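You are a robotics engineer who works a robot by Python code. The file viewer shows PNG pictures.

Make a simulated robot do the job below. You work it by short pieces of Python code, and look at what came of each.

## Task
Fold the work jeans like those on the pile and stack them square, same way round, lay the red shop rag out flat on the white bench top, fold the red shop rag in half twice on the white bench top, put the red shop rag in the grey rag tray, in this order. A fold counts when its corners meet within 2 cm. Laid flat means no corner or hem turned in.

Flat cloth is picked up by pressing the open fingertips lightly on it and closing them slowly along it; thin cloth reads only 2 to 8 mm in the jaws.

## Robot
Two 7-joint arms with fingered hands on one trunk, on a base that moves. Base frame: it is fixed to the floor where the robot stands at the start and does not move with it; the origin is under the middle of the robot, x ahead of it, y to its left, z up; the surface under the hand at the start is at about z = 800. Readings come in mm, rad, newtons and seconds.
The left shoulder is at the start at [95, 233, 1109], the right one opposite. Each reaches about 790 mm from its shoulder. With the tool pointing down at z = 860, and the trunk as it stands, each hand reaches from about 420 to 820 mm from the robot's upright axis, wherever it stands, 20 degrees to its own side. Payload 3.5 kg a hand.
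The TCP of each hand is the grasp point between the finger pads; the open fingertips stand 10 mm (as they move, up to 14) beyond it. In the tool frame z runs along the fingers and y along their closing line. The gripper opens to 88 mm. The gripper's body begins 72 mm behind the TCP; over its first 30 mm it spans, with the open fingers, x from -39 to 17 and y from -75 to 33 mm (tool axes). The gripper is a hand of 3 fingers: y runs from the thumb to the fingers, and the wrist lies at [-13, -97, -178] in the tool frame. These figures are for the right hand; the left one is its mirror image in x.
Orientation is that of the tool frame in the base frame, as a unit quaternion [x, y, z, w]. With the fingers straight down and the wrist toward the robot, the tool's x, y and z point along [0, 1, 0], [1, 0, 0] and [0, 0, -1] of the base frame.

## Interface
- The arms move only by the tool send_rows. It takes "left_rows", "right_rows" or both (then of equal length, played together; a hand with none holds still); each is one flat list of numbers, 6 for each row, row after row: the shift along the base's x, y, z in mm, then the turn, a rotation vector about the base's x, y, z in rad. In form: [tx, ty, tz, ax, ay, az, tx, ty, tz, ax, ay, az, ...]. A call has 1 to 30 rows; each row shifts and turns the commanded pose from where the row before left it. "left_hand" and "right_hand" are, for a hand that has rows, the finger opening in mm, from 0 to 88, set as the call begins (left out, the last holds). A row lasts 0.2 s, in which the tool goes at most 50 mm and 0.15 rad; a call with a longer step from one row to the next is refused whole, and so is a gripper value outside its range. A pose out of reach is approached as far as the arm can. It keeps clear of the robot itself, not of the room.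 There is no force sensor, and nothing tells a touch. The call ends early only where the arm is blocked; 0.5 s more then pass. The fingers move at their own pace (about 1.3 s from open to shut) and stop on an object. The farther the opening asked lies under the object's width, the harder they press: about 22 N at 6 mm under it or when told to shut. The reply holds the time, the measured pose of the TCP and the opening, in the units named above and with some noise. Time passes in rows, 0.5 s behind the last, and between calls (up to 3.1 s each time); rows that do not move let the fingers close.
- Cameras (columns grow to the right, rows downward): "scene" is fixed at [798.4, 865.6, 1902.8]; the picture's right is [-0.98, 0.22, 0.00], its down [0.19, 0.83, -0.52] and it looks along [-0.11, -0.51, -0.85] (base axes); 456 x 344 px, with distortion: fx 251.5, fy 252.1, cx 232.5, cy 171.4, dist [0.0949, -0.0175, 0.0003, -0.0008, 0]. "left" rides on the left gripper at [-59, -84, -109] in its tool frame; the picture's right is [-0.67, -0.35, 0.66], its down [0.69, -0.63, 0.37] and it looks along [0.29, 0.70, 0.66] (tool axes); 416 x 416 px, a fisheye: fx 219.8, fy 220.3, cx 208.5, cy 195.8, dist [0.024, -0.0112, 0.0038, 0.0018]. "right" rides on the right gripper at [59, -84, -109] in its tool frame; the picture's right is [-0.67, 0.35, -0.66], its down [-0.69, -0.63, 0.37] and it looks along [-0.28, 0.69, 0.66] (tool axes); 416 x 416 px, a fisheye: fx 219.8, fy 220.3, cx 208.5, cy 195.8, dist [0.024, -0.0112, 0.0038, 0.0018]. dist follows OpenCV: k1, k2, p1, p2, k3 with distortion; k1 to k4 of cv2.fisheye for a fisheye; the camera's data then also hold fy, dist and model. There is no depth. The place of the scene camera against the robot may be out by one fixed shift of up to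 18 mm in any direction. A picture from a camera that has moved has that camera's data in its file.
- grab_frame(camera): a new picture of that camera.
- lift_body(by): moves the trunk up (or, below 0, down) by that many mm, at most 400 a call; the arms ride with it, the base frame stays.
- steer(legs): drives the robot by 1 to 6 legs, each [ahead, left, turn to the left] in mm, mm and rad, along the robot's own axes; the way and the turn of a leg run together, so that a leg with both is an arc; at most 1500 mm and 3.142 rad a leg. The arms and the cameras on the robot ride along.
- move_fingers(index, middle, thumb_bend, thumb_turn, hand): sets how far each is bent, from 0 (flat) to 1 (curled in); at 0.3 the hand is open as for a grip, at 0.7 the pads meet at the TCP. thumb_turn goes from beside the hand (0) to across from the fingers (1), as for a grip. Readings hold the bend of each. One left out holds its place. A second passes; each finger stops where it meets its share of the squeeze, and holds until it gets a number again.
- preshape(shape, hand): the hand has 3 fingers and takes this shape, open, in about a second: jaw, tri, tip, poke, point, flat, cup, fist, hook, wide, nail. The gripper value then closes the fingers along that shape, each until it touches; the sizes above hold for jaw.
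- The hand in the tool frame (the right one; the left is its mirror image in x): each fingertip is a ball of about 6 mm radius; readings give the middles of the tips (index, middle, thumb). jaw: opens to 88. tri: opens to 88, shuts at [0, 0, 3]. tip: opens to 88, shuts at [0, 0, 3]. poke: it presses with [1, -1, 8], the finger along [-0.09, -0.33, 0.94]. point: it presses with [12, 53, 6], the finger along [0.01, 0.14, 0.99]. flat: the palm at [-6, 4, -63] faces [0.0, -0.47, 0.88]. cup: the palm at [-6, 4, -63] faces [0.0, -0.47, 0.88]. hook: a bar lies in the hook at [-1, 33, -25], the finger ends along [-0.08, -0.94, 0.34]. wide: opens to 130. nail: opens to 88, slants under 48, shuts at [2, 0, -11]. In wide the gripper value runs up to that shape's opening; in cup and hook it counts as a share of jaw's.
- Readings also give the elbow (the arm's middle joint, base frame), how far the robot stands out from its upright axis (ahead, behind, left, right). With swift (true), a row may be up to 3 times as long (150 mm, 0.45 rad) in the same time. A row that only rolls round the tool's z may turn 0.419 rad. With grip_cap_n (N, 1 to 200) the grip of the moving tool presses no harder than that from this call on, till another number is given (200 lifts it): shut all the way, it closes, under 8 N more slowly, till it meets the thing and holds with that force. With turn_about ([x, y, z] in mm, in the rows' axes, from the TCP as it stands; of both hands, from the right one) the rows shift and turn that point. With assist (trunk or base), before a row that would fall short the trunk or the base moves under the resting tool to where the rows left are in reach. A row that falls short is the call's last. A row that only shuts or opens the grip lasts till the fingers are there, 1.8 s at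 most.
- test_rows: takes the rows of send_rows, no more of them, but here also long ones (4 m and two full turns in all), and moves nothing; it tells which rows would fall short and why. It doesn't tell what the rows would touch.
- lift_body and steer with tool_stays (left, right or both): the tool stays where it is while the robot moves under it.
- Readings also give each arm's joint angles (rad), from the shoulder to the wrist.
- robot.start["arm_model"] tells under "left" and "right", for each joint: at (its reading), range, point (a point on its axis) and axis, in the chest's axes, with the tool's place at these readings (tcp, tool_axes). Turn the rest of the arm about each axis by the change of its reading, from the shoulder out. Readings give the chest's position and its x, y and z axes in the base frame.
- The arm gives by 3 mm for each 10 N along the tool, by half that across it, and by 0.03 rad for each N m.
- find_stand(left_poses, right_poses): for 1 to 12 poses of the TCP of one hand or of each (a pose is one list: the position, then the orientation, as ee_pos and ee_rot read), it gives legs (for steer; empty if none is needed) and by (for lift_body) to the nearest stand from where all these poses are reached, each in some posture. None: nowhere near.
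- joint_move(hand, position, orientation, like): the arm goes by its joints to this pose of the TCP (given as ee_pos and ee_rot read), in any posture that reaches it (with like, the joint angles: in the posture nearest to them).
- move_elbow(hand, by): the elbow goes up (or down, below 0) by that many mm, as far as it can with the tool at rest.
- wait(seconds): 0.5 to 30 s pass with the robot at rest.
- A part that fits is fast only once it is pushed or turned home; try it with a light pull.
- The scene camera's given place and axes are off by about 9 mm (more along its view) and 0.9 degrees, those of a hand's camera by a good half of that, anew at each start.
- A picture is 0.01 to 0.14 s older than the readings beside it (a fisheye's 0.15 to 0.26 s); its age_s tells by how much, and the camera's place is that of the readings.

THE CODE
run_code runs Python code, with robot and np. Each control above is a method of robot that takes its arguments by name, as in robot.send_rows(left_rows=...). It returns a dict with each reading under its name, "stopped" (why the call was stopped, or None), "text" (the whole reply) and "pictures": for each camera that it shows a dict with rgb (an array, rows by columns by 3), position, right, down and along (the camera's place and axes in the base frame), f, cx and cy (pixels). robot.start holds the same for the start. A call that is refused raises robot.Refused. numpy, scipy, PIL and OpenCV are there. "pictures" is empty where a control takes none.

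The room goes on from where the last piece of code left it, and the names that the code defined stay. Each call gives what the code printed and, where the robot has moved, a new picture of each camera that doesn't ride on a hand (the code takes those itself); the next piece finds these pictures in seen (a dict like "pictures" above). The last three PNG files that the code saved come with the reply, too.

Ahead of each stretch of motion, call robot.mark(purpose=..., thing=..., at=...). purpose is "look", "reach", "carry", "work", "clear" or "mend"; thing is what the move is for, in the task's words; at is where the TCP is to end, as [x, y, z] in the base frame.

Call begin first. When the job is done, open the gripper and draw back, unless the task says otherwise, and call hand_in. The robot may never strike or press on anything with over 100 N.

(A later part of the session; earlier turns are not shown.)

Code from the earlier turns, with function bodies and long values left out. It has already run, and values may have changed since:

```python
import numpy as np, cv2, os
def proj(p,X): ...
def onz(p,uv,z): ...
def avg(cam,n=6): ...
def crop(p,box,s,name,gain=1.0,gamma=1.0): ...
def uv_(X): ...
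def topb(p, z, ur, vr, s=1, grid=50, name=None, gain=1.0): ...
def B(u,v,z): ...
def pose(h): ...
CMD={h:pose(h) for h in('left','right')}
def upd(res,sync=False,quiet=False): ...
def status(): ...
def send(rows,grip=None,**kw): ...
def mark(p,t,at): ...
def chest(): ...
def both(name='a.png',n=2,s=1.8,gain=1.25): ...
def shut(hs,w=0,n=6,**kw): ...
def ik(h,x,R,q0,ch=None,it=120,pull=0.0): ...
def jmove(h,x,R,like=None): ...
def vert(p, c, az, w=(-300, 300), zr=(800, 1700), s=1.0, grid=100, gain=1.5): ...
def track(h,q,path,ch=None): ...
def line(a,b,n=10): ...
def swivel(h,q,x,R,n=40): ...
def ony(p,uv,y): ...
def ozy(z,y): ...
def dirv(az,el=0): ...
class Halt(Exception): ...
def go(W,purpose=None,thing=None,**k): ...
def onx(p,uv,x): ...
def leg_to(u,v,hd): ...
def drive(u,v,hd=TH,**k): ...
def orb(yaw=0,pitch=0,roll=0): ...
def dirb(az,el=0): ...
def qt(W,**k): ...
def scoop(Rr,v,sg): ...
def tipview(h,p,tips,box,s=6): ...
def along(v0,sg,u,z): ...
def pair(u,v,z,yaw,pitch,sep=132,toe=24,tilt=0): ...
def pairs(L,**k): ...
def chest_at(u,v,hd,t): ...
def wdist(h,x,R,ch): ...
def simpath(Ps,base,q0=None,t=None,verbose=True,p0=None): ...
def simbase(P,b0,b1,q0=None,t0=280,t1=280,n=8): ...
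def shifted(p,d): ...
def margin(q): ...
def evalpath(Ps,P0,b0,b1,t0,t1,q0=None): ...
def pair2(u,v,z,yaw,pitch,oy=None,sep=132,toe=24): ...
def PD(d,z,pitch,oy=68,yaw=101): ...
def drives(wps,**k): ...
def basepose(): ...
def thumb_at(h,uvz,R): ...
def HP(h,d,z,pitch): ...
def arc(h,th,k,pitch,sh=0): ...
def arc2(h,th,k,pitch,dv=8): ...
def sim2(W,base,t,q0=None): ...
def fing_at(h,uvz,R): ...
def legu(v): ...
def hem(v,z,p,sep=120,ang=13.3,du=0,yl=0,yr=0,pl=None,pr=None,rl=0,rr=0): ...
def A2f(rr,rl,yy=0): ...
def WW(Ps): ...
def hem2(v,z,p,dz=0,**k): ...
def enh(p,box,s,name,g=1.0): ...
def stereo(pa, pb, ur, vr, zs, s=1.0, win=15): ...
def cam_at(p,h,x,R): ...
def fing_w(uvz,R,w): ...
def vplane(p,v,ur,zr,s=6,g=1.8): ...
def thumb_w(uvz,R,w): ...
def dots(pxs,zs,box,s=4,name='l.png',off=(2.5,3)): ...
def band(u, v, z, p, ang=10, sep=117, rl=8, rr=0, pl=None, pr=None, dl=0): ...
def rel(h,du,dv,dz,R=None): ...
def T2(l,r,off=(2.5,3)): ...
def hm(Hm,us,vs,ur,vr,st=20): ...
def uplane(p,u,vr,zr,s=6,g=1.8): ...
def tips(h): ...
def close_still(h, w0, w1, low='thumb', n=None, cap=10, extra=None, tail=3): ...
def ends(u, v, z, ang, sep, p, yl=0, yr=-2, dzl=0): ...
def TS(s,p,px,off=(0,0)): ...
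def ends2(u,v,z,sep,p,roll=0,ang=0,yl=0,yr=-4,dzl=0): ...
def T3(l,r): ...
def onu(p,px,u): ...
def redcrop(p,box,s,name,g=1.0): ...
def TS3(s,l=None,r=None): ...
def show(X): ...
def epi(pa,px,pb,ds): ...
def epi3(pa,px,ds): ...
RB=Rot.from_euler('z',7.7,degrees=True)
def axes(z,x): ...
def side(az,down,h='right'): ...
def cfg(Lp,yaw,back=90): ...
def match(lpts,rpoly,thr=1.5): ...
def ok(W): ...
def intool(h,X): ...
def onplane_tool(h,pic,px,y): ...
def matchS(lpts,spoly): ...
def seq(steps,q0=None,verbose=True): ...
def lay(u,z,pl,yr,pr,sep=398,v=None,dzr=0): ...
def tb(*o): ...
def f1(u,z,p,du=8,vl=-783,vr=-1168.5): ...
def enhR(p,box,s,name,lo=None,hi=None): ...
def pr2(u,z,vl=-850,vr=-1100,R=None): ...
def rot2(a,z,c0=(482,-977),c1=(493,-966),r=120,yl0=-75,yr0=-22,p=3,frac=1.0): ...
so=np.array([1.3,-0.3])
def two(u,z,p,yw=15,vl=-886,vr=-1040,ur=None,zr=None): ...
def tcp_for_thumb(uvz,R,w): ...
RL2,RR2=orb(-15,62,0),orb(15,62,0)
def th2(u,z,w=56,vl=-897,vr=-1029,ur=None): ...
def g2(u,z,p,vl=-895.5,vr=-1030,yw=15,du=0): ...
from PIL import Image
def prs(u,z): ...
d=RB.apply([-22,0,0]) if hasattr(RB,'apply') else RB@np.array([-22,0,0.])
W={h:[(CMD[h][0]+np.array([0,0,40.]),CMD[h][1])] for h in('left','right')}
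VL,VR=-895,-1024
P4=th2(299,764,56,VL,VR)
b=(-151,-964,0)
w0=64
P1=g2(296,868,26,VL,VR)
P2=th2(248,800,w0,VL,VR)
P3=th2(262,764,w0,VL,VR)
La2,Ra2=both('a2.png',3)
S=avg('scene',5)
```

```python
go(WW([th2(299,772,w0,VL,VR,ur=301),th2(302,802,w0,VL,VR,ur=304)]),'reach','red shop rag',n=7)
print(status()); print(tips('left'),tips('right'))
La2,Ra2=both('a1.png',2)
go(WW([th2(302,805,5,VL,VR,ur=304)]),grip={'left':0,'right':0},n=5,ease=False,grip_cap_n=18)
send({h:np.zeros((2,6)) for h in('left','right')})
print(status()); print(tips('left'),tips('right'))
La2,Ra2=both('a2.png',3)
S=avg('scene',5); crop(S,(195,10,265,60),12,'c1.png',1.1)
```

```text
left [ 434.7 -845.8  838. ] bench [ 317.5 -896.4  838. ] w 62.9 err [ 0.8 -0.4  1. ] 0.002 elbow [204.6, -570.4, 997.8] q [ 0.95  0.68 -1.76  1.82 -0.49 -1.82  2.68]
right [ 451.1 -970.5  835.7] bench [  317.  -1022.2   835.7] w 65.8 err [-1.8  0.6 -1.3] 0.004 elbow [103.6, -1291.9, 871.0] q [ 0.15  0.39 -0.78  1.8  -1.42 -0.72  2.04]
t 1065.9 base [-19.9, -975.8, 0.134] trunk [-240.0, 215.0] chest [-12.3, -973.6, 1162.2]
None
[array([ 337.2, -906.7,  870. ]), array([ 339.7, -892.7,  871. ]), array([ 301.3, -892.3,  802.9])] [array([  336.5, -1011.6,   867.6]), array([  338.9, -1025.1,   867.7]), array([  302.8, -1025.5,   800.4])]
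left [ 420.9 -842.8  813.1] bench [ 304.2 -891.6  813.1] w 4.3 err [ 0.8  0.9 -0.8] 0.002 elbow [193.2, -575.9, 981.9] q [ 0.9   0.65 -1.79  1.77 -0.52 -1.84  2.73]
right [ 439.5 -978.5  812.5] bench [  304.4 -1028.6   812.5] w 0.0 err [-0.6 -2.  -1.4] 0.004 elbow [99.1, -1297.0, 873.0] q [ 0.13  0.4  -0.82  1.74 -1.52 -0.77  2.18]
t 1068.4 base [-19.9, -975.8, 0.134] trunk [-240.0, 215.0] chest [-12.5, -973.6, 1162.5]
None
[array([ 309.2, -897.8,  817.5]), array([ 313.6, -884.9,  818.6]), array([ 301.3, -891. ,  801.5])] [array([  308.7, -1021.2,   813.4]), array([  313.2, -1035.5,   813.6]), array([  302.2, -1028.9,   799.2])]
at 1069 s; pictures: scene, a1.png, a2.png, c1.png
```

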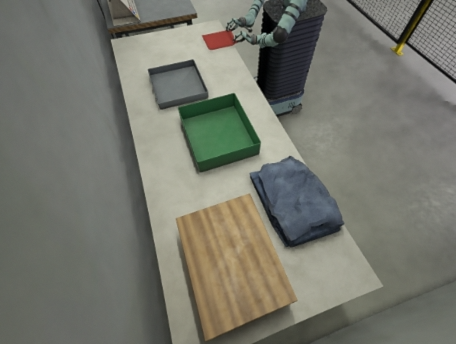

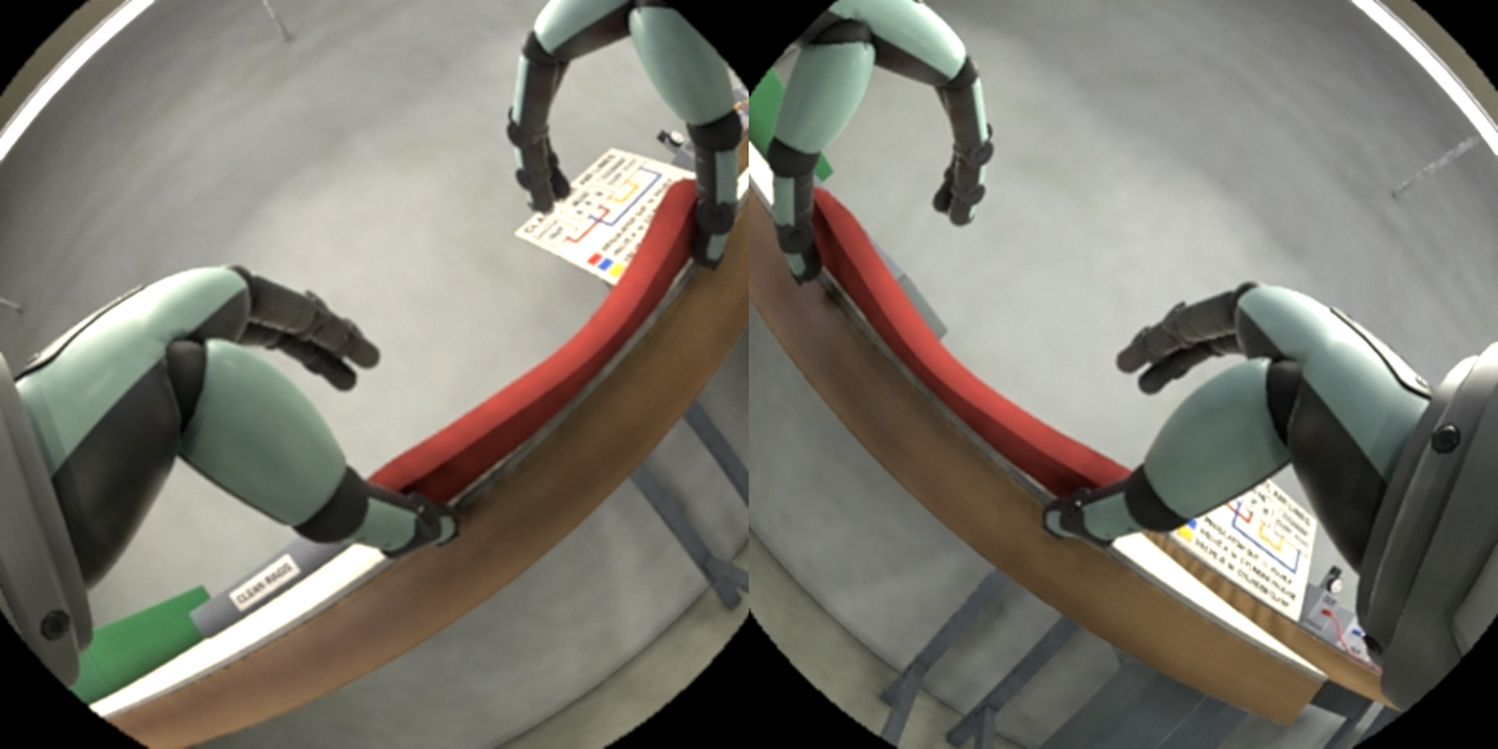

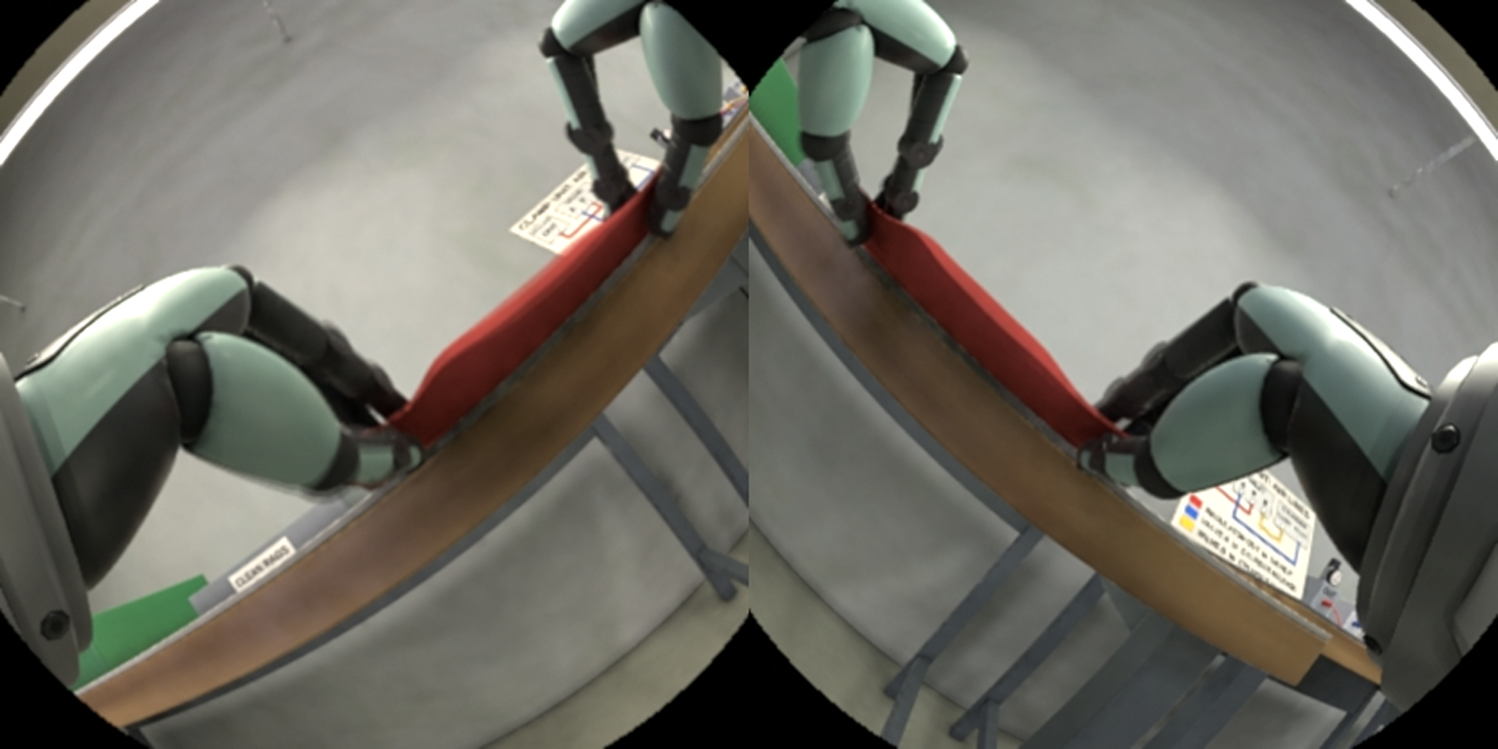

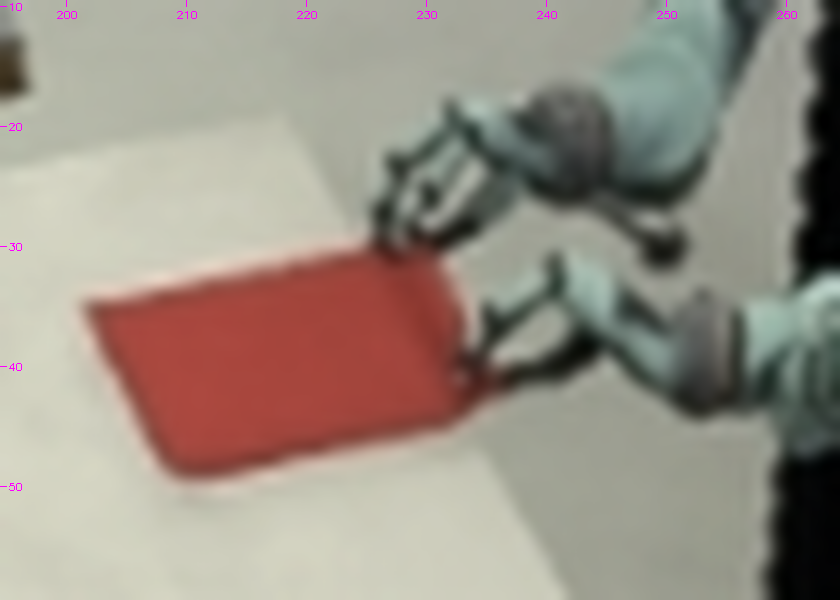

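```python
VL,VR=-892.5,-1026.5
W=WW([g2(308,850,62,VL,VR),g2(335,915,62,VL,VR)])
go(W,'carry','red shop rag',n=7)
print(status()); print(tips('left'),tips('right'))
La2,Ra2=both('a2.png',3)
S=avg('scene',5); crop(S,(190,0,265,60),12,'c1.png',1.1)
```

```text
left [ 451.4 -840.8  914.6] bench [ 334.7 -893.7  914.6] w 0.2 err [ 0.8 -1.1 -0.4] 0.002 elbow [221.5, -548.5, 1043.4] q [ 1.07  0.8  -1.7   2.04 -0.36 -1.79  2.56]
right [ 468.5 -973.4  913.7] bench [  333.9 -1027.4   913.7] w 0.0 err [-2.  -1.2 -1.3] 0.006 elbow [122.4, -1299.3, 875.6] q [ 0.21  0.4  -0.7   2.02 -0.98 -0.7   1.59]
t 1071.2 base [-19.9, -975.8, 0.134] trunk [-240.0, 215.0] chest [-11.6, -974.7, 1163.7]
None
[array([ 337.8, -900.3,  917.3]), array([ 342.4, -887.4,  917.7]), array([ 333.3, -894.6,  905.1])] [array([  337.3, -1021.4,   915.8]), array([  341.7, -1034.1,   915.6]), array([  331.8, -1028.8,   902.8])]
at 1071 s; pictures: scene, a2.png, c1.png
```

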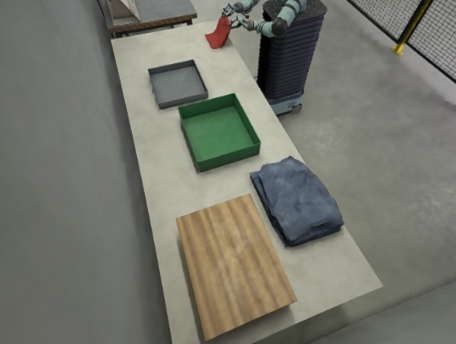

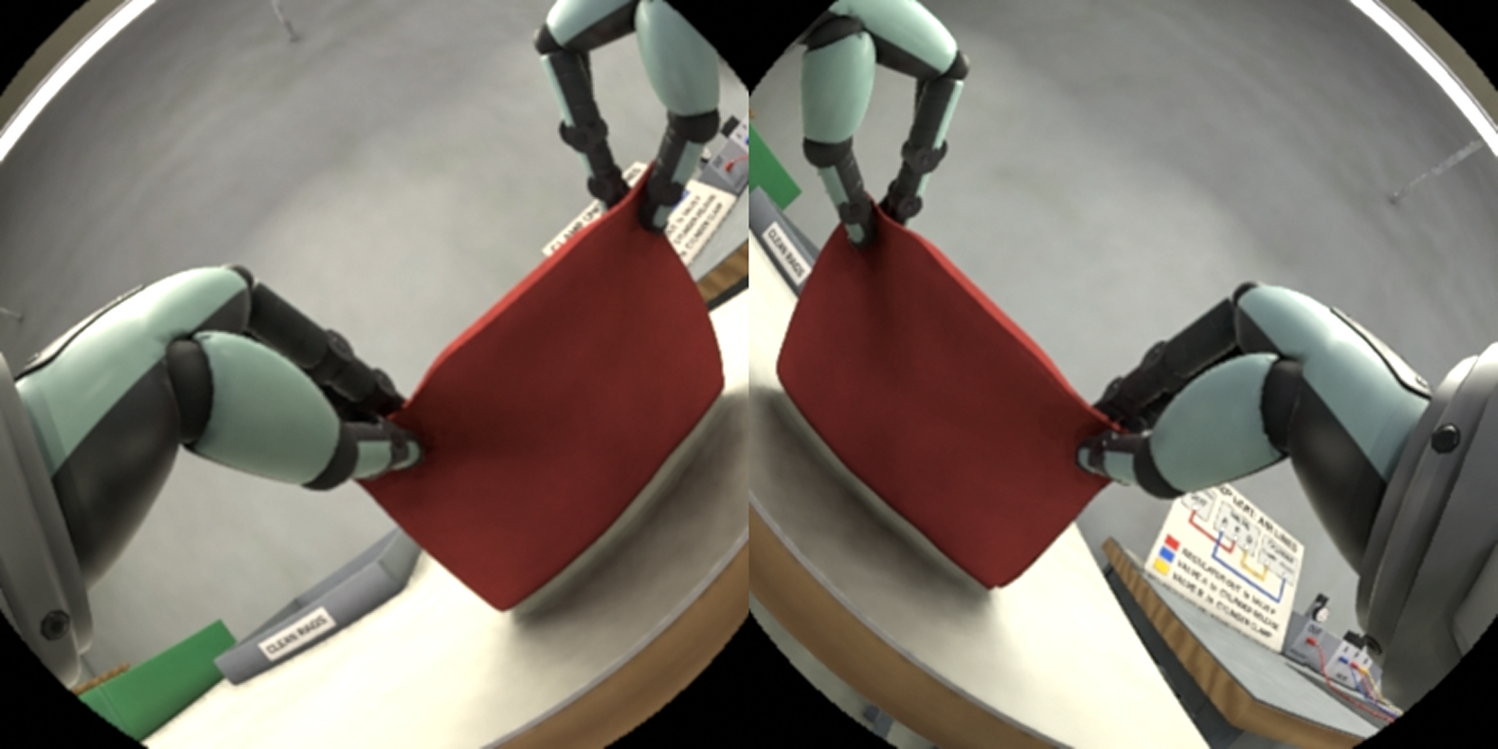

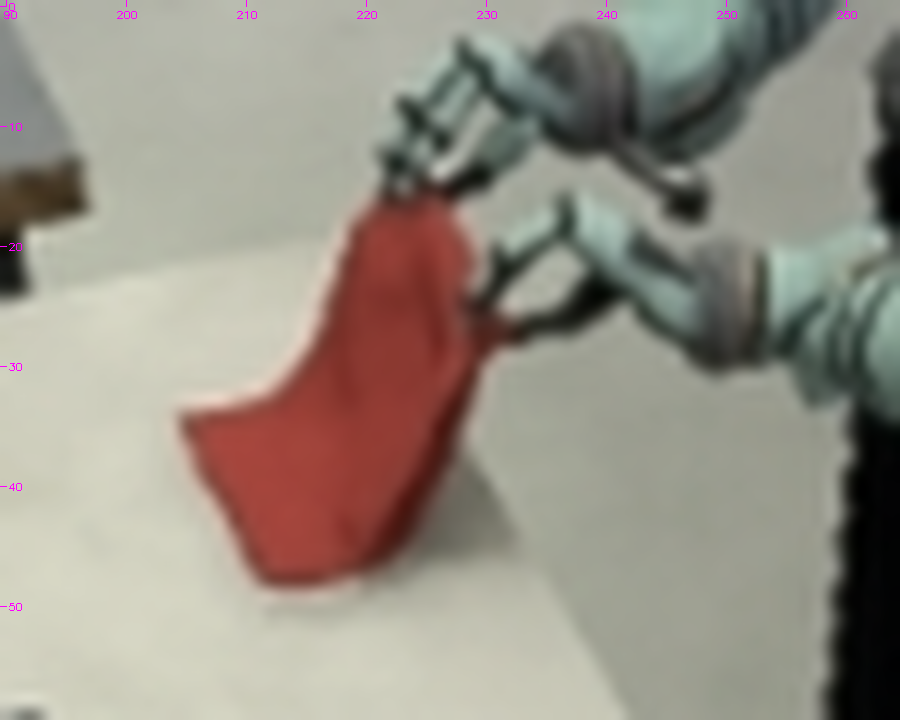

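```python
W=WW([g2(368,968,62,VL,VR),g2(415,1015,62,VL,VR),g2(480,1062,62,VL,VR),g2(570,1088,62,VL,VR)])
go(W,'carry','red shop rag',n=13)
print(status())
La2,Ra2=both('a1.png',2)
mark('carry','red shop rag to the grey rag tray',B(752,-520,1088))
res=drives([(30,-590,0)])
print(res['stopped']); print(status())
La2,Ra2=both('a2.png',3)
S=avg('scene',5); crop(S,(130,10,240,115),8,'c1.png',1.1)
```

```text
left [ 684.  -808.1 1087.9] bench [ 569.6 -892.5 1087.9] w 0.2 err [ 0.5  0.1 -0.1] 0.001 elbow [279.7, -587.6, 1189.3] q [ 1.61  0.79 -1.64  1.47 -0.18 -1.02  2.48]
right [ 702.6 -942.2 1087.1] bench [  570.  -1027.8  1087.1] w 0.0 err [-0.8 -1.5 -0.9] 0.004 elbow [326.6, -1233.9, 1005.6] q [ 1.    0.43 -0.55  1.44 -0.27 -0.61  1.29]
t 1074.4 base [-19.9, -975.8, 0.134] trunk [-240.0, 215.0] chest [-9.7, -972.9, 1163.5]
None
base at [  24. -595.] hd -0.3 []
None
left [ 812.8 -417.8 1085.9] bench [ 749.5 -522.9 1085.9] w 0.2 err [0. 0. 0.] 0.0 elbow [411.2, -199.4, 1186.0] q [ 1.61  0.79 -1.64  1.47 -0.18 -1.03  2.48]
right [ 831.7 -551.5 1084.8] bench [ 750.3 -658.  1084.8] w 0.0 err [0. 0. 0.] 0.0 elbow [452.6, -842.6, 1004.8] q [ 1.    0.43 -0.55  1.43 -0.27 -0.61  1.29]
t 1078.2 base [103.3, -586.3, 0.129] trunk [-240.0, 214.0] chest [118.0, -580.2, 1163.4]
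None
at 1081 s; pictures: scene, a1.png, a2.png, c1.png
```

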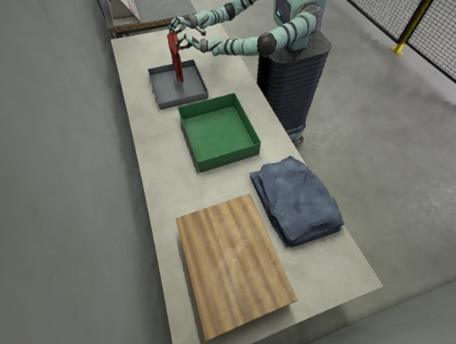

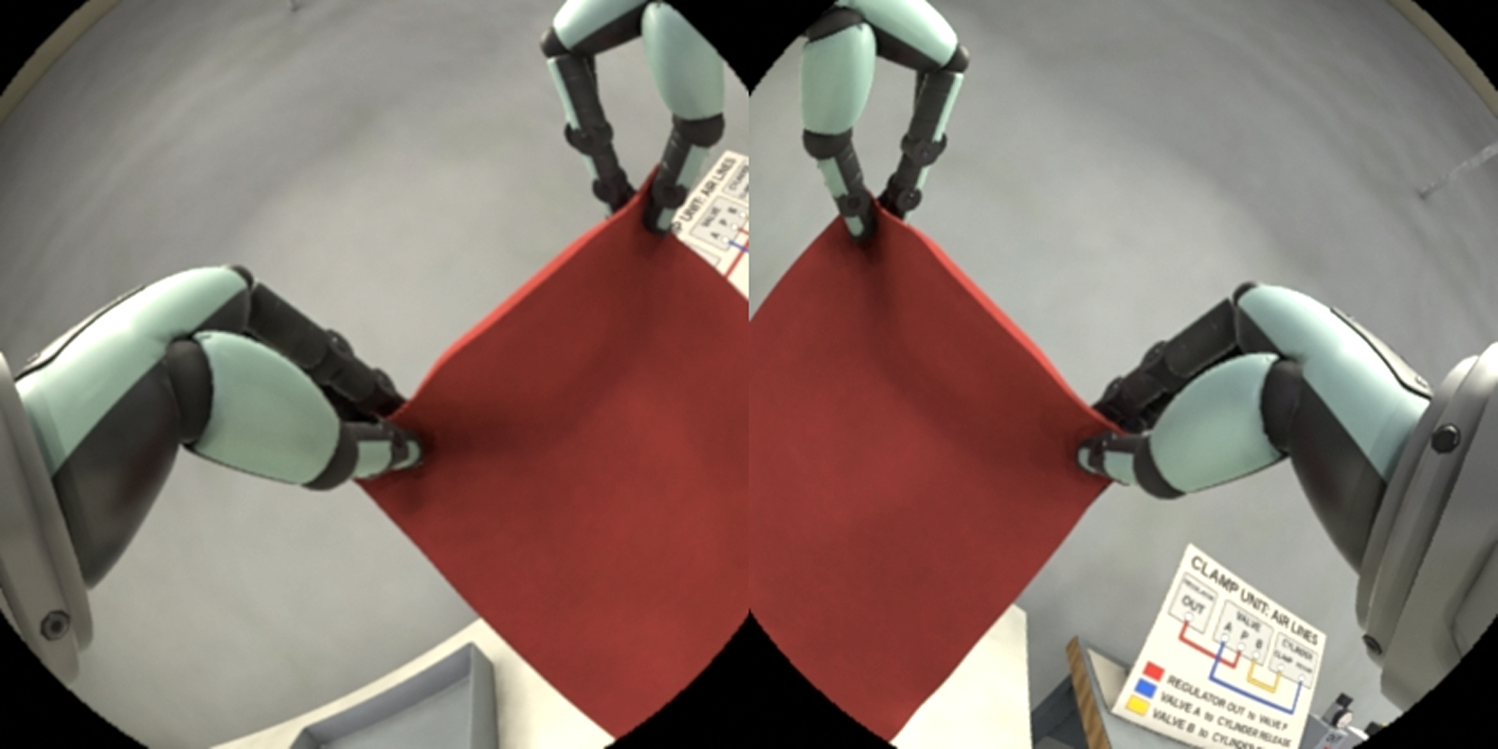

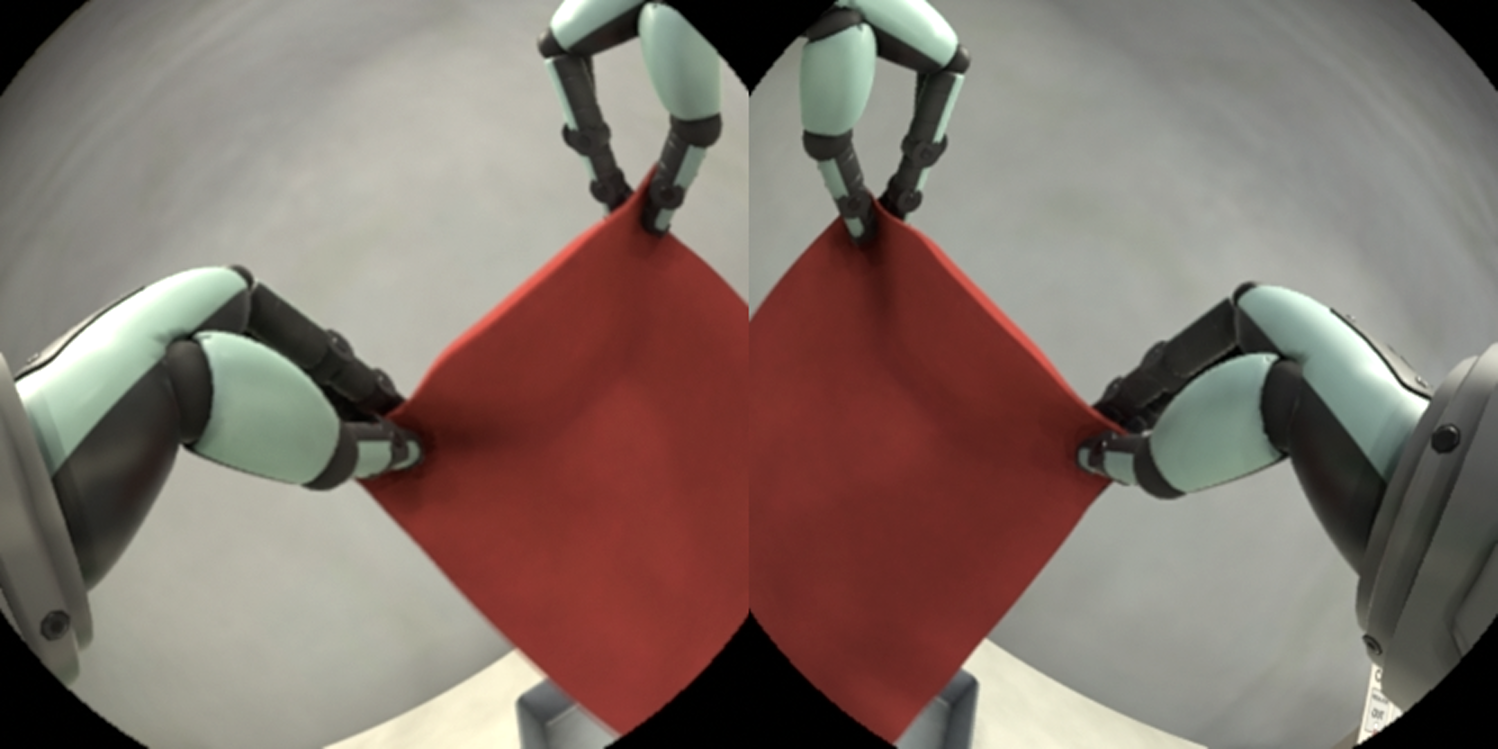

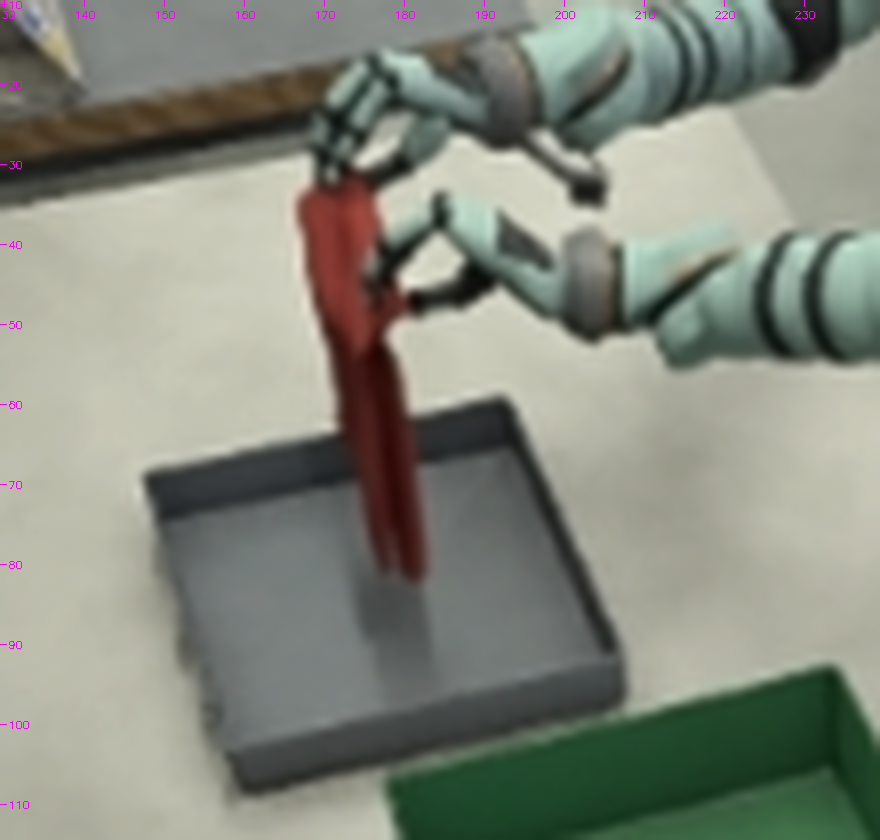

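```python
def onv(p,px,v):
    a=uv_(onz(p,np.array(px,float),800)); b=uv_(onz(p,np.array(px,float),1000))
    t=(v-a[1])/(b[1]-a[1]); return (a+t*(b-a)).round()
for px in ((177.7,81),(181.7,82),(171,55),(179,55)): print(px,onv(S,np.array(px)-so,-503))
for px,z in (((147,68.5),852),((193,59),852),((207.5,91),852),((157,103.5),852)): print(px,uv_(onz(S,np.array(px)-so,z)).round())
print('tcp',proj(S,pose('left')[0])+so)
VL,VR=-521,-655
b=(24,-595,-0.3)
q=seq([(b,-15,g2(*a,VL,VR)) for a in((750,1010,62),(880,1020,62),(880,995,62),(845,965,60),(800,915,50),(755,870,30),(712,828,10))])
```

```text
(177.7, 81) [ 789. -503.  908.]
(181.7, 82) [ 768. -503.  895.]
(171, 55) [ 792. -503. 1069.]
(179, 55) [ 751. -503. 1061.]
(147, 68.5) [ 935. -747.  852.]
(193, 59) [ 637. -744.  852.]
(207.5, 91) [ 638. -430.  852.]
(157, 103.5) [ 940. -428.  852.]
tcp [177.34356134  48.06066012]
(24, -595, -0.3) -15 l [ 749. -521. 1010.] [ 1.7   0.9  -1.6   1.63 -0.12 -1.1   2.42] e 0 0.0 wd 445 elb [ 402. -233. 1100.]
(24, -595, -0.3) -15 r [ 751. -655. 1010.] [ 1.07  0.47 -0.53  1.57 -0.19 -0.71  1.25] e 0 0.0 wd 453 elb [ 363. -906.  910.]
(24, -595, -0.3) -15 l [ 879. -521. 1020.] [ 1.74  0.53 -1.63  0.72 -0.56 -0.55  2.69] e 0 0.0 wd 570 elb [ 430. -340. 1077.]
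(24, -595, -0.3) -15 r [ 881. -655. 1020.] [ 1.45  0.19 -0.18  0.6  -0.88 -0.07  1.33] e 0 0.0 wd 577 elb [ 413. -799.  995.]
(24, -595, -0.3) -15 l [ 879. -521.  995.] [ 1.7   0.49 -1.63  0.67 -0.64 -0.56  2.77] e 0 0.0 wd 574 elb [ 430. -347. 1061.]
(24, -595, -0.3) -15 r [ 881. -655.  995.] [ 1.44  0.07  0.21  0.54 -1.11  0.08  1.09] e 0 0.0 wd 581 elb [ 407. -776.  986.]
(24, -595, -0.3) -15 l [ 844. -521.  965.] [ 1.65  0.62 -1.62  0.99 -0.43 -0.73  2.6 ] e 0 0.0 wd 545 elb [ 425. -306. 1061.]
(24, -595, -0.3) -15 r [ 846. -655.  965.] [ 1.25  0.27 -0.39  0.9  -0.63 -0.25  1.33] e 0 0.0 wd 552 elb [ 392. -835.  940.]
(24, -595, -0.3) -15 l [ 799. -521.  915.] [ 1.66  0.72 -1.68  1.26 -0.14 -0.8   2.4 ] e 0 0.0 wd 509 elb [ 418. -277. 1069.]
(24, -595, -0.3) -15 r [ 801. -655.  915.] [ 1.16  0.42 -0.64  1.19 -0.12 -0.56  1.23] e 0 0.0 wd 516 elb [ 379. -883.  925.]
(24, -595, -0.3) -15 l [ 754. -521.  870.] [ 1.83  0.75 -1.89  1.4   0.39 -0.71  2.13] e 0 0.0 wd 486 elb [ 419. -281. 1116.]
(24, -595, -0.3) -15 r [ 756. -655.  870.] [ 1.2   0.53 -0.78  1.34  0.48 -0.93  1.09] e 0 0.0 wd 494 elb [ 384. -907.  944.]
(24, -595, -0.3) -15 l [ 711. -521.  828.] [ 2.03  0.64 -2.21  1.38  1.   -0.48  1.79] e 0 0.0 wd 488 elb [ 421. -326. 1161.]
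(24, -595, -0.3) -15 r [ 713. -655.  828.] [ 1.24  0.52 -0.81  1.33  0.9  -1.25  1.04] e 0 0.0 wd 496 elb [ 391. -900.  954.]
at 1081 s; pictures: none, as the robot has not moved
```

```python
path=[(820,1060,56),(874,1004,48),(858,985,46),(806,946,42),(770,906,35),(737,866,22),(712,830,10)]
q=seq([(b,-25,g2(750,1085,62,VL,VR))]+[(b,-25,g2(*a,VL,VR)) for a in path])
```

```text
(24, -595, -0.3) -25 l [ 749. -521. 1085.] [ 1.89  0.99 -1.58  1.69  0.08 -1.03  2.28] e 0 0.0 wd 432 elb [ 396. -225. 1140.]
(24, -595, -0.3) -25 r [ 751. -655. 1085.] [ 1.25  0.55 -0.52  1.63  0.11 -0.89  1.17] e 0 0.0 wd 440 elb [ 395. -913.  947.]
(24, -595, -0.3) -25 l [ 819. -521. 1060.] [ 1.91  0.83 -1.65  1.3   0.06 -0.72  2.22] e 0 0.0 wd 502 elb [ 416. -270. 1133.]
(24, -595, -0.3) -25 r [ 821. -655. 1060.] [ 1.41  0.52 -0.61  1.24  0.17 -0.68  1.1 ] e 0 0.0 wd 509 elb [ 416. -887.  986.]
(24, -595, -0.3) -25 l [ 873. -521. 1004.] [ 1.88  0.6  -1.76  0.83  0.08 -0.38  2.14] e 0 0.0 wd 560 elb [ 434. -332. 1105.]
(24, -595, -0.3) -25 r [ 875. -655. 1004.] [ 1.58  0.42 -0.77  0.73  0.32 -0.41  0.95] e 0 0.0 wd 567 elb [ 429. -840. 1022.]
(24, -595, -0.3) -25 l [ 857. -521.  985.] [ 1.88  0.65 -1.78  0.96  0.13 -0.45  2.14] e 0 0.0 wd 547 elb [ 431. -317. 1108.]
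(24, -595, -0.3) -25 r [ 859. -655.  985.] [ 1.5   0.45 -0.75  0.88  0.33 -0.51  0.99] e 0 0.0 wd 554 elb [ 425. -857. 1004.]
(24, -595, -0.3) -25 l [ 805. -521.  946.] [ 1.87  0.77 -1.79  1.29  0.22 -0.67  2.17] e 0 0.0 wd 503 elb [ 423. -281. 1114.]
(24, -595, -0.3) -25 r [ 807. -655.  946.] [ 1.33  0.52 -0.72  1.23  0.35 -0.76  1.08] e 0 0.0 wd 510 elb [ 406. -894.  961.]
(24, -595, -0.3) -25 l [ 769. -521.  906.] [ 1.89  0.8  -1.86  1.43  0.36 -0.73  2.14] e 0 0.0 wd 480 elb [ 419. -273. 1120.]
(24, -595, -0.3) -25 r [ 771. -655.  906.] [ 1.25  0.55 -0.73  1.38  0.46 -0.93  1.09] e 0 0.0 wd 488 elb [ 394. -909.  943.]
(24, -595, -0.3) -25 l [ 736. -521.  866.] [ 1.99  0.77 -2.01  1.47  0.67 -0.65  1.99] e 0 0.0 wd 473 elb [ 420. -288. 1142.]
(24, -595, -0.3) -25 r [ 738. -655.  866.] [ 1.25  0.56 -0.76  1.42  0.72 -1.15  1.08] e 0 0.0 wd 481 elb [ 394. -911.  943.]
(24, -595, -0.3) -25 l [ 711. -521.  830.] [ 2.08  0.67 -2.19  1.43  1.03 -0.52  1.77] e 0 0.0 wd 480 elb [ 422. -319. 1158.]
(24, -595, -0.3) -25 r [ 713. -655.  830.] [ 1.26  0.54 -0.78  1.38  0.93 -1.31  1.06] e 0 0.0 wd 488 elb [ 396. -903.  944.]
at 1081 s; pictures: none, as the robot has not moved
```

```python
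mark('carry','red shop rag into the grey rag tray',B(872,-521,1008))
res=upd(robot.lift_body(by=-87,tool_stays='both'),sync=True); print(res['stopped'])
print(status())
W=WW([g2(820,1062,56,VL,VR),g2(872,1010,48,VL,VR)])
print(qt(W,n=10))
go(W,n=10)
print(status())
La2,Ra2=both('a2.png',2)
S=avg('scene',5); crop(S,(130,10,240,115),8,'c1.png',1.1)
```

```text
None
left [ 811.7 -419.  1087.8] bench [ 748.2 -524.  1087.8] w 0.2 err [0. 0. 0.] 0.0 elbow [420.6, -170.7, 1150.6] q [ 1.88  0.98 -1.59  1.7   0.08 -1.06  2.29]
right [ 830.2 -552.4 1086. ] bench [ 748.7 -658.7 1086. ] w 0.0 err [0. 0. 0.] 0.0 elbow [507.3, -857.1, 953.1] q [ 1.22  0.56 -0.52  1.66  0.11 -0.9   1.18]
t 1082.9 base [103.3, -586.4, 0.129] trunk [-153.0, 301.0] chest [150.6, -577.7, 1073.9]
None
every row is in reach
left [ 933.7 -398.7 1009.3] bench [ 871.9 -520.2 1009.3] w 0.2 err [ 0.7  0.9 -0.7] 0.006 elbow [471.5, -263.1, 1112.1] q [ 1.88  0.62 -1.74  0.88  0.11 -0.41  2.1 ]
right [ 953.6 -532.8 1009.4] bench [ 873.6 -655.8 1009.4] w 0.0 err [ 0.7 -0.7 -0.6] 0.006 elbow [537.5, -780.5, 1021.7] q [ 1.55  0.44 -0.74  0.8   0.35 -0.45  0.93]
t 1085.8 base [103.3, -586.4, 0.129] trunk [-153.0, 301.0] chest [154.3, -577.2, 1068.7]
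None
at 1088 s; pictures: scene, a2.png, c1.png
```

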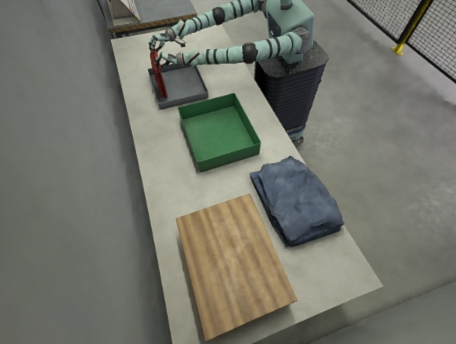

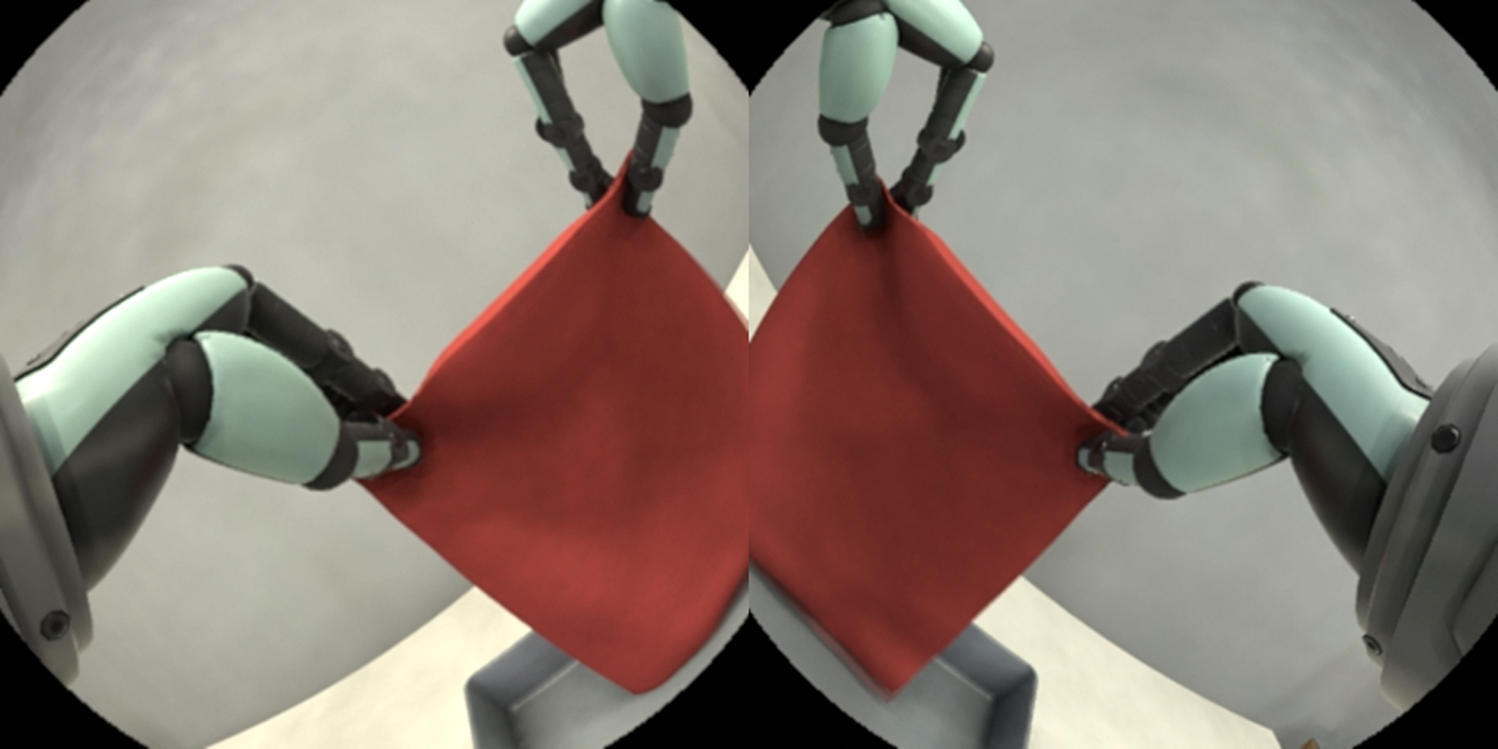

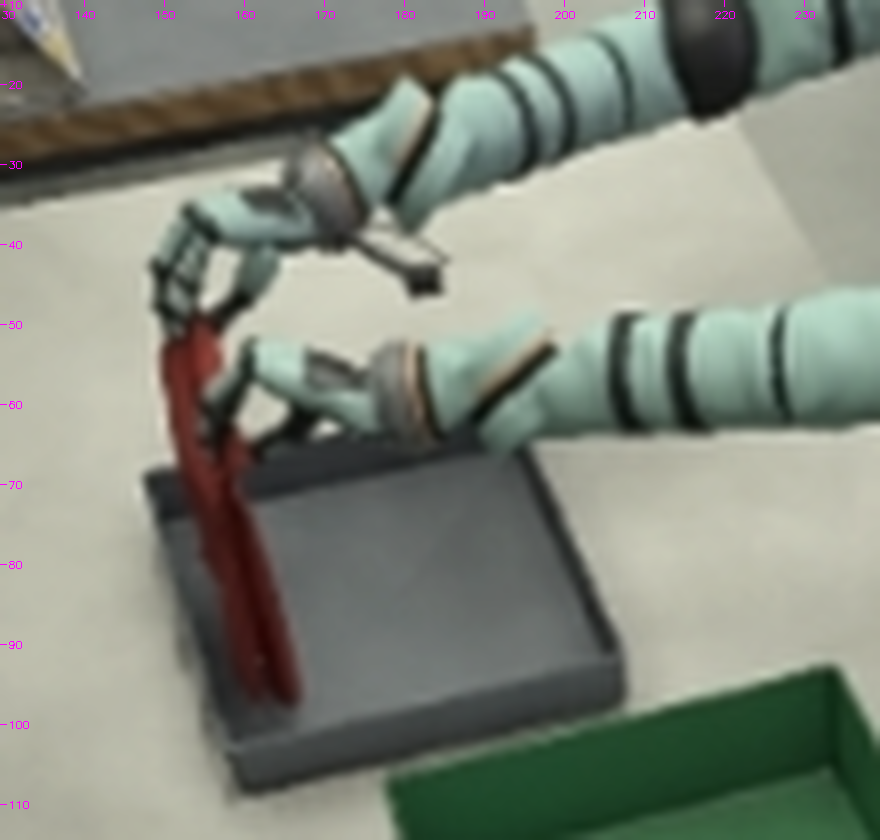

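```python
W=WW([g2(863,996,47,VL,VR),g2(838,980,45,VL,VR),g2(806,946,42,VL,VR)])
go(W,'carry','red shop rag into the grey rag tray',n=10)
print(status())
La2,Ra2=both('a2.png',2)
S=avg('scene',5); crop(S,(130,30,220,115),10,'c1.png',1.3)
```

```text
left [ 868.  -409.5  945.6] bench [ 805.3 -522.1  945.6] w 0.2 err [ 0.5 -1.1 -0.4] 0.005 elbow [454.6, -216.8, 1116.4] q [ 1.85  0.78 -1.77  1.32  0.22 -0.7   2.16]
right [ 887.9 -542.7  945.3] bench [ 807.2 -656.8  945.3] w 0.0 err [ 0.4 -1.7 -0.7] 0.005 elbow [518.7, -834.8, 961.3] q [ 1.3   0.53 -0.7   1.26  0.35 -0.78  1.07]
t 1090.3 base [103.3, -586.4, 0.129] trunk [-153.0, 301.0] chest [154.2, -577.3, 1068.4]
None
at 1090 s; pictures: scene, a2.png, c1.png
```

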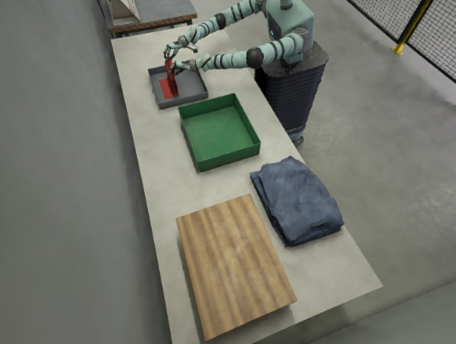

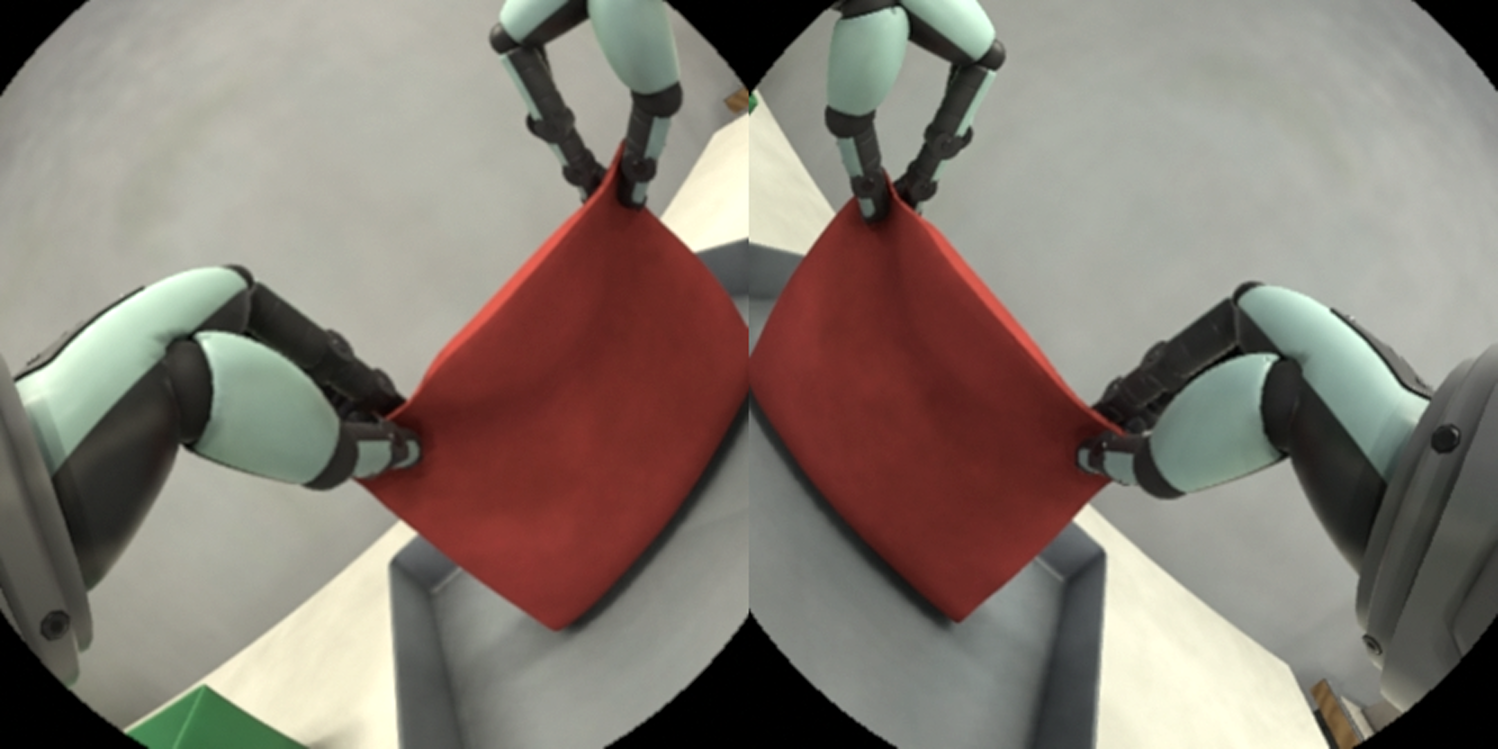

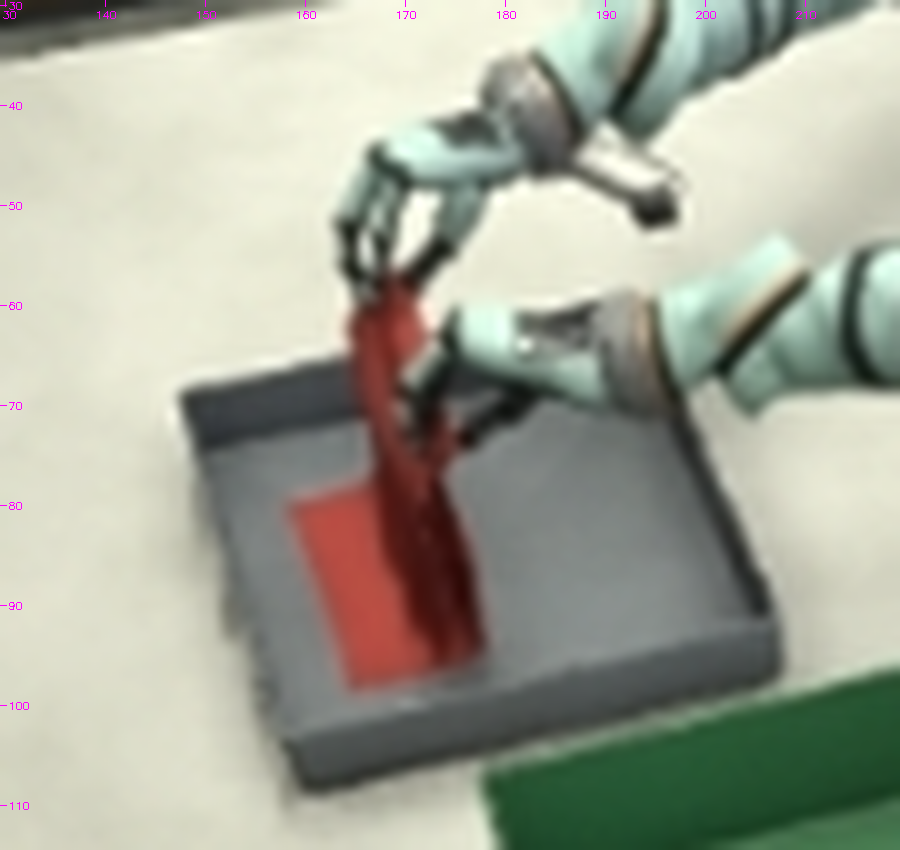

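```python
print([uv_(onz(S,np.array(px)-so,810)).round() for px in ((158,80),(164,98.5))])
W=WW([g2(770,906,35,VL,VR),g2(736,866,22,VL,VR),g2(709,832,10,VL,VR)])
go(W,'carry','red shop rag into the grey rag tray',n=12)
print(status()); print(tips('left'),tips('right'))
La2,Ra2=both('a2.png',2)
S=avg('scene',5); crop(S,(130,30,220,115),10,'c1.png',1.3)
```

```text
[array([ 892., -676.,  810.]), array([ 894., -503.,  810.])]
left [ 772.2 -421.5  831.3] bench [ 708.8 -521.2  831.3] w 0.2 err [ 0.8 -0.1 -0.7] 0.004 elbow [459.2, -257.4, 1165.0] q [ 2.07  0.68 -2.18  1.46  1.   -0.54  1.8 ]
right [ 791.3 -554.2  831.4] bench [ 709.9 -655.2  831.4] w 0.0 err [-0.1 -0.2 -0.6] 0.009 elbow [509.0, -846.6, 947.3] q [ 1.24  0.55 -0.78  1.42  0.92 -1.32  1.07]
t 1093.9 base [103.3, -586.4, 0.129] trunk [-153.0, 301.0] chest [152.0, -575.9, 1070.4]
None
[array([ 712.9, -528.1,  828.1]), array([ 716.7, -514.9,  828.6]), array([ 701.8, -520.2,  827.4])] [array([ 711.6, -648.4,  828.4]), array([ 715.8, -662.7,  828.2]), array([ 700.5, -656.5,  826.9])]
at 1094 s; pictures: scene, a2.png, c1.png
```

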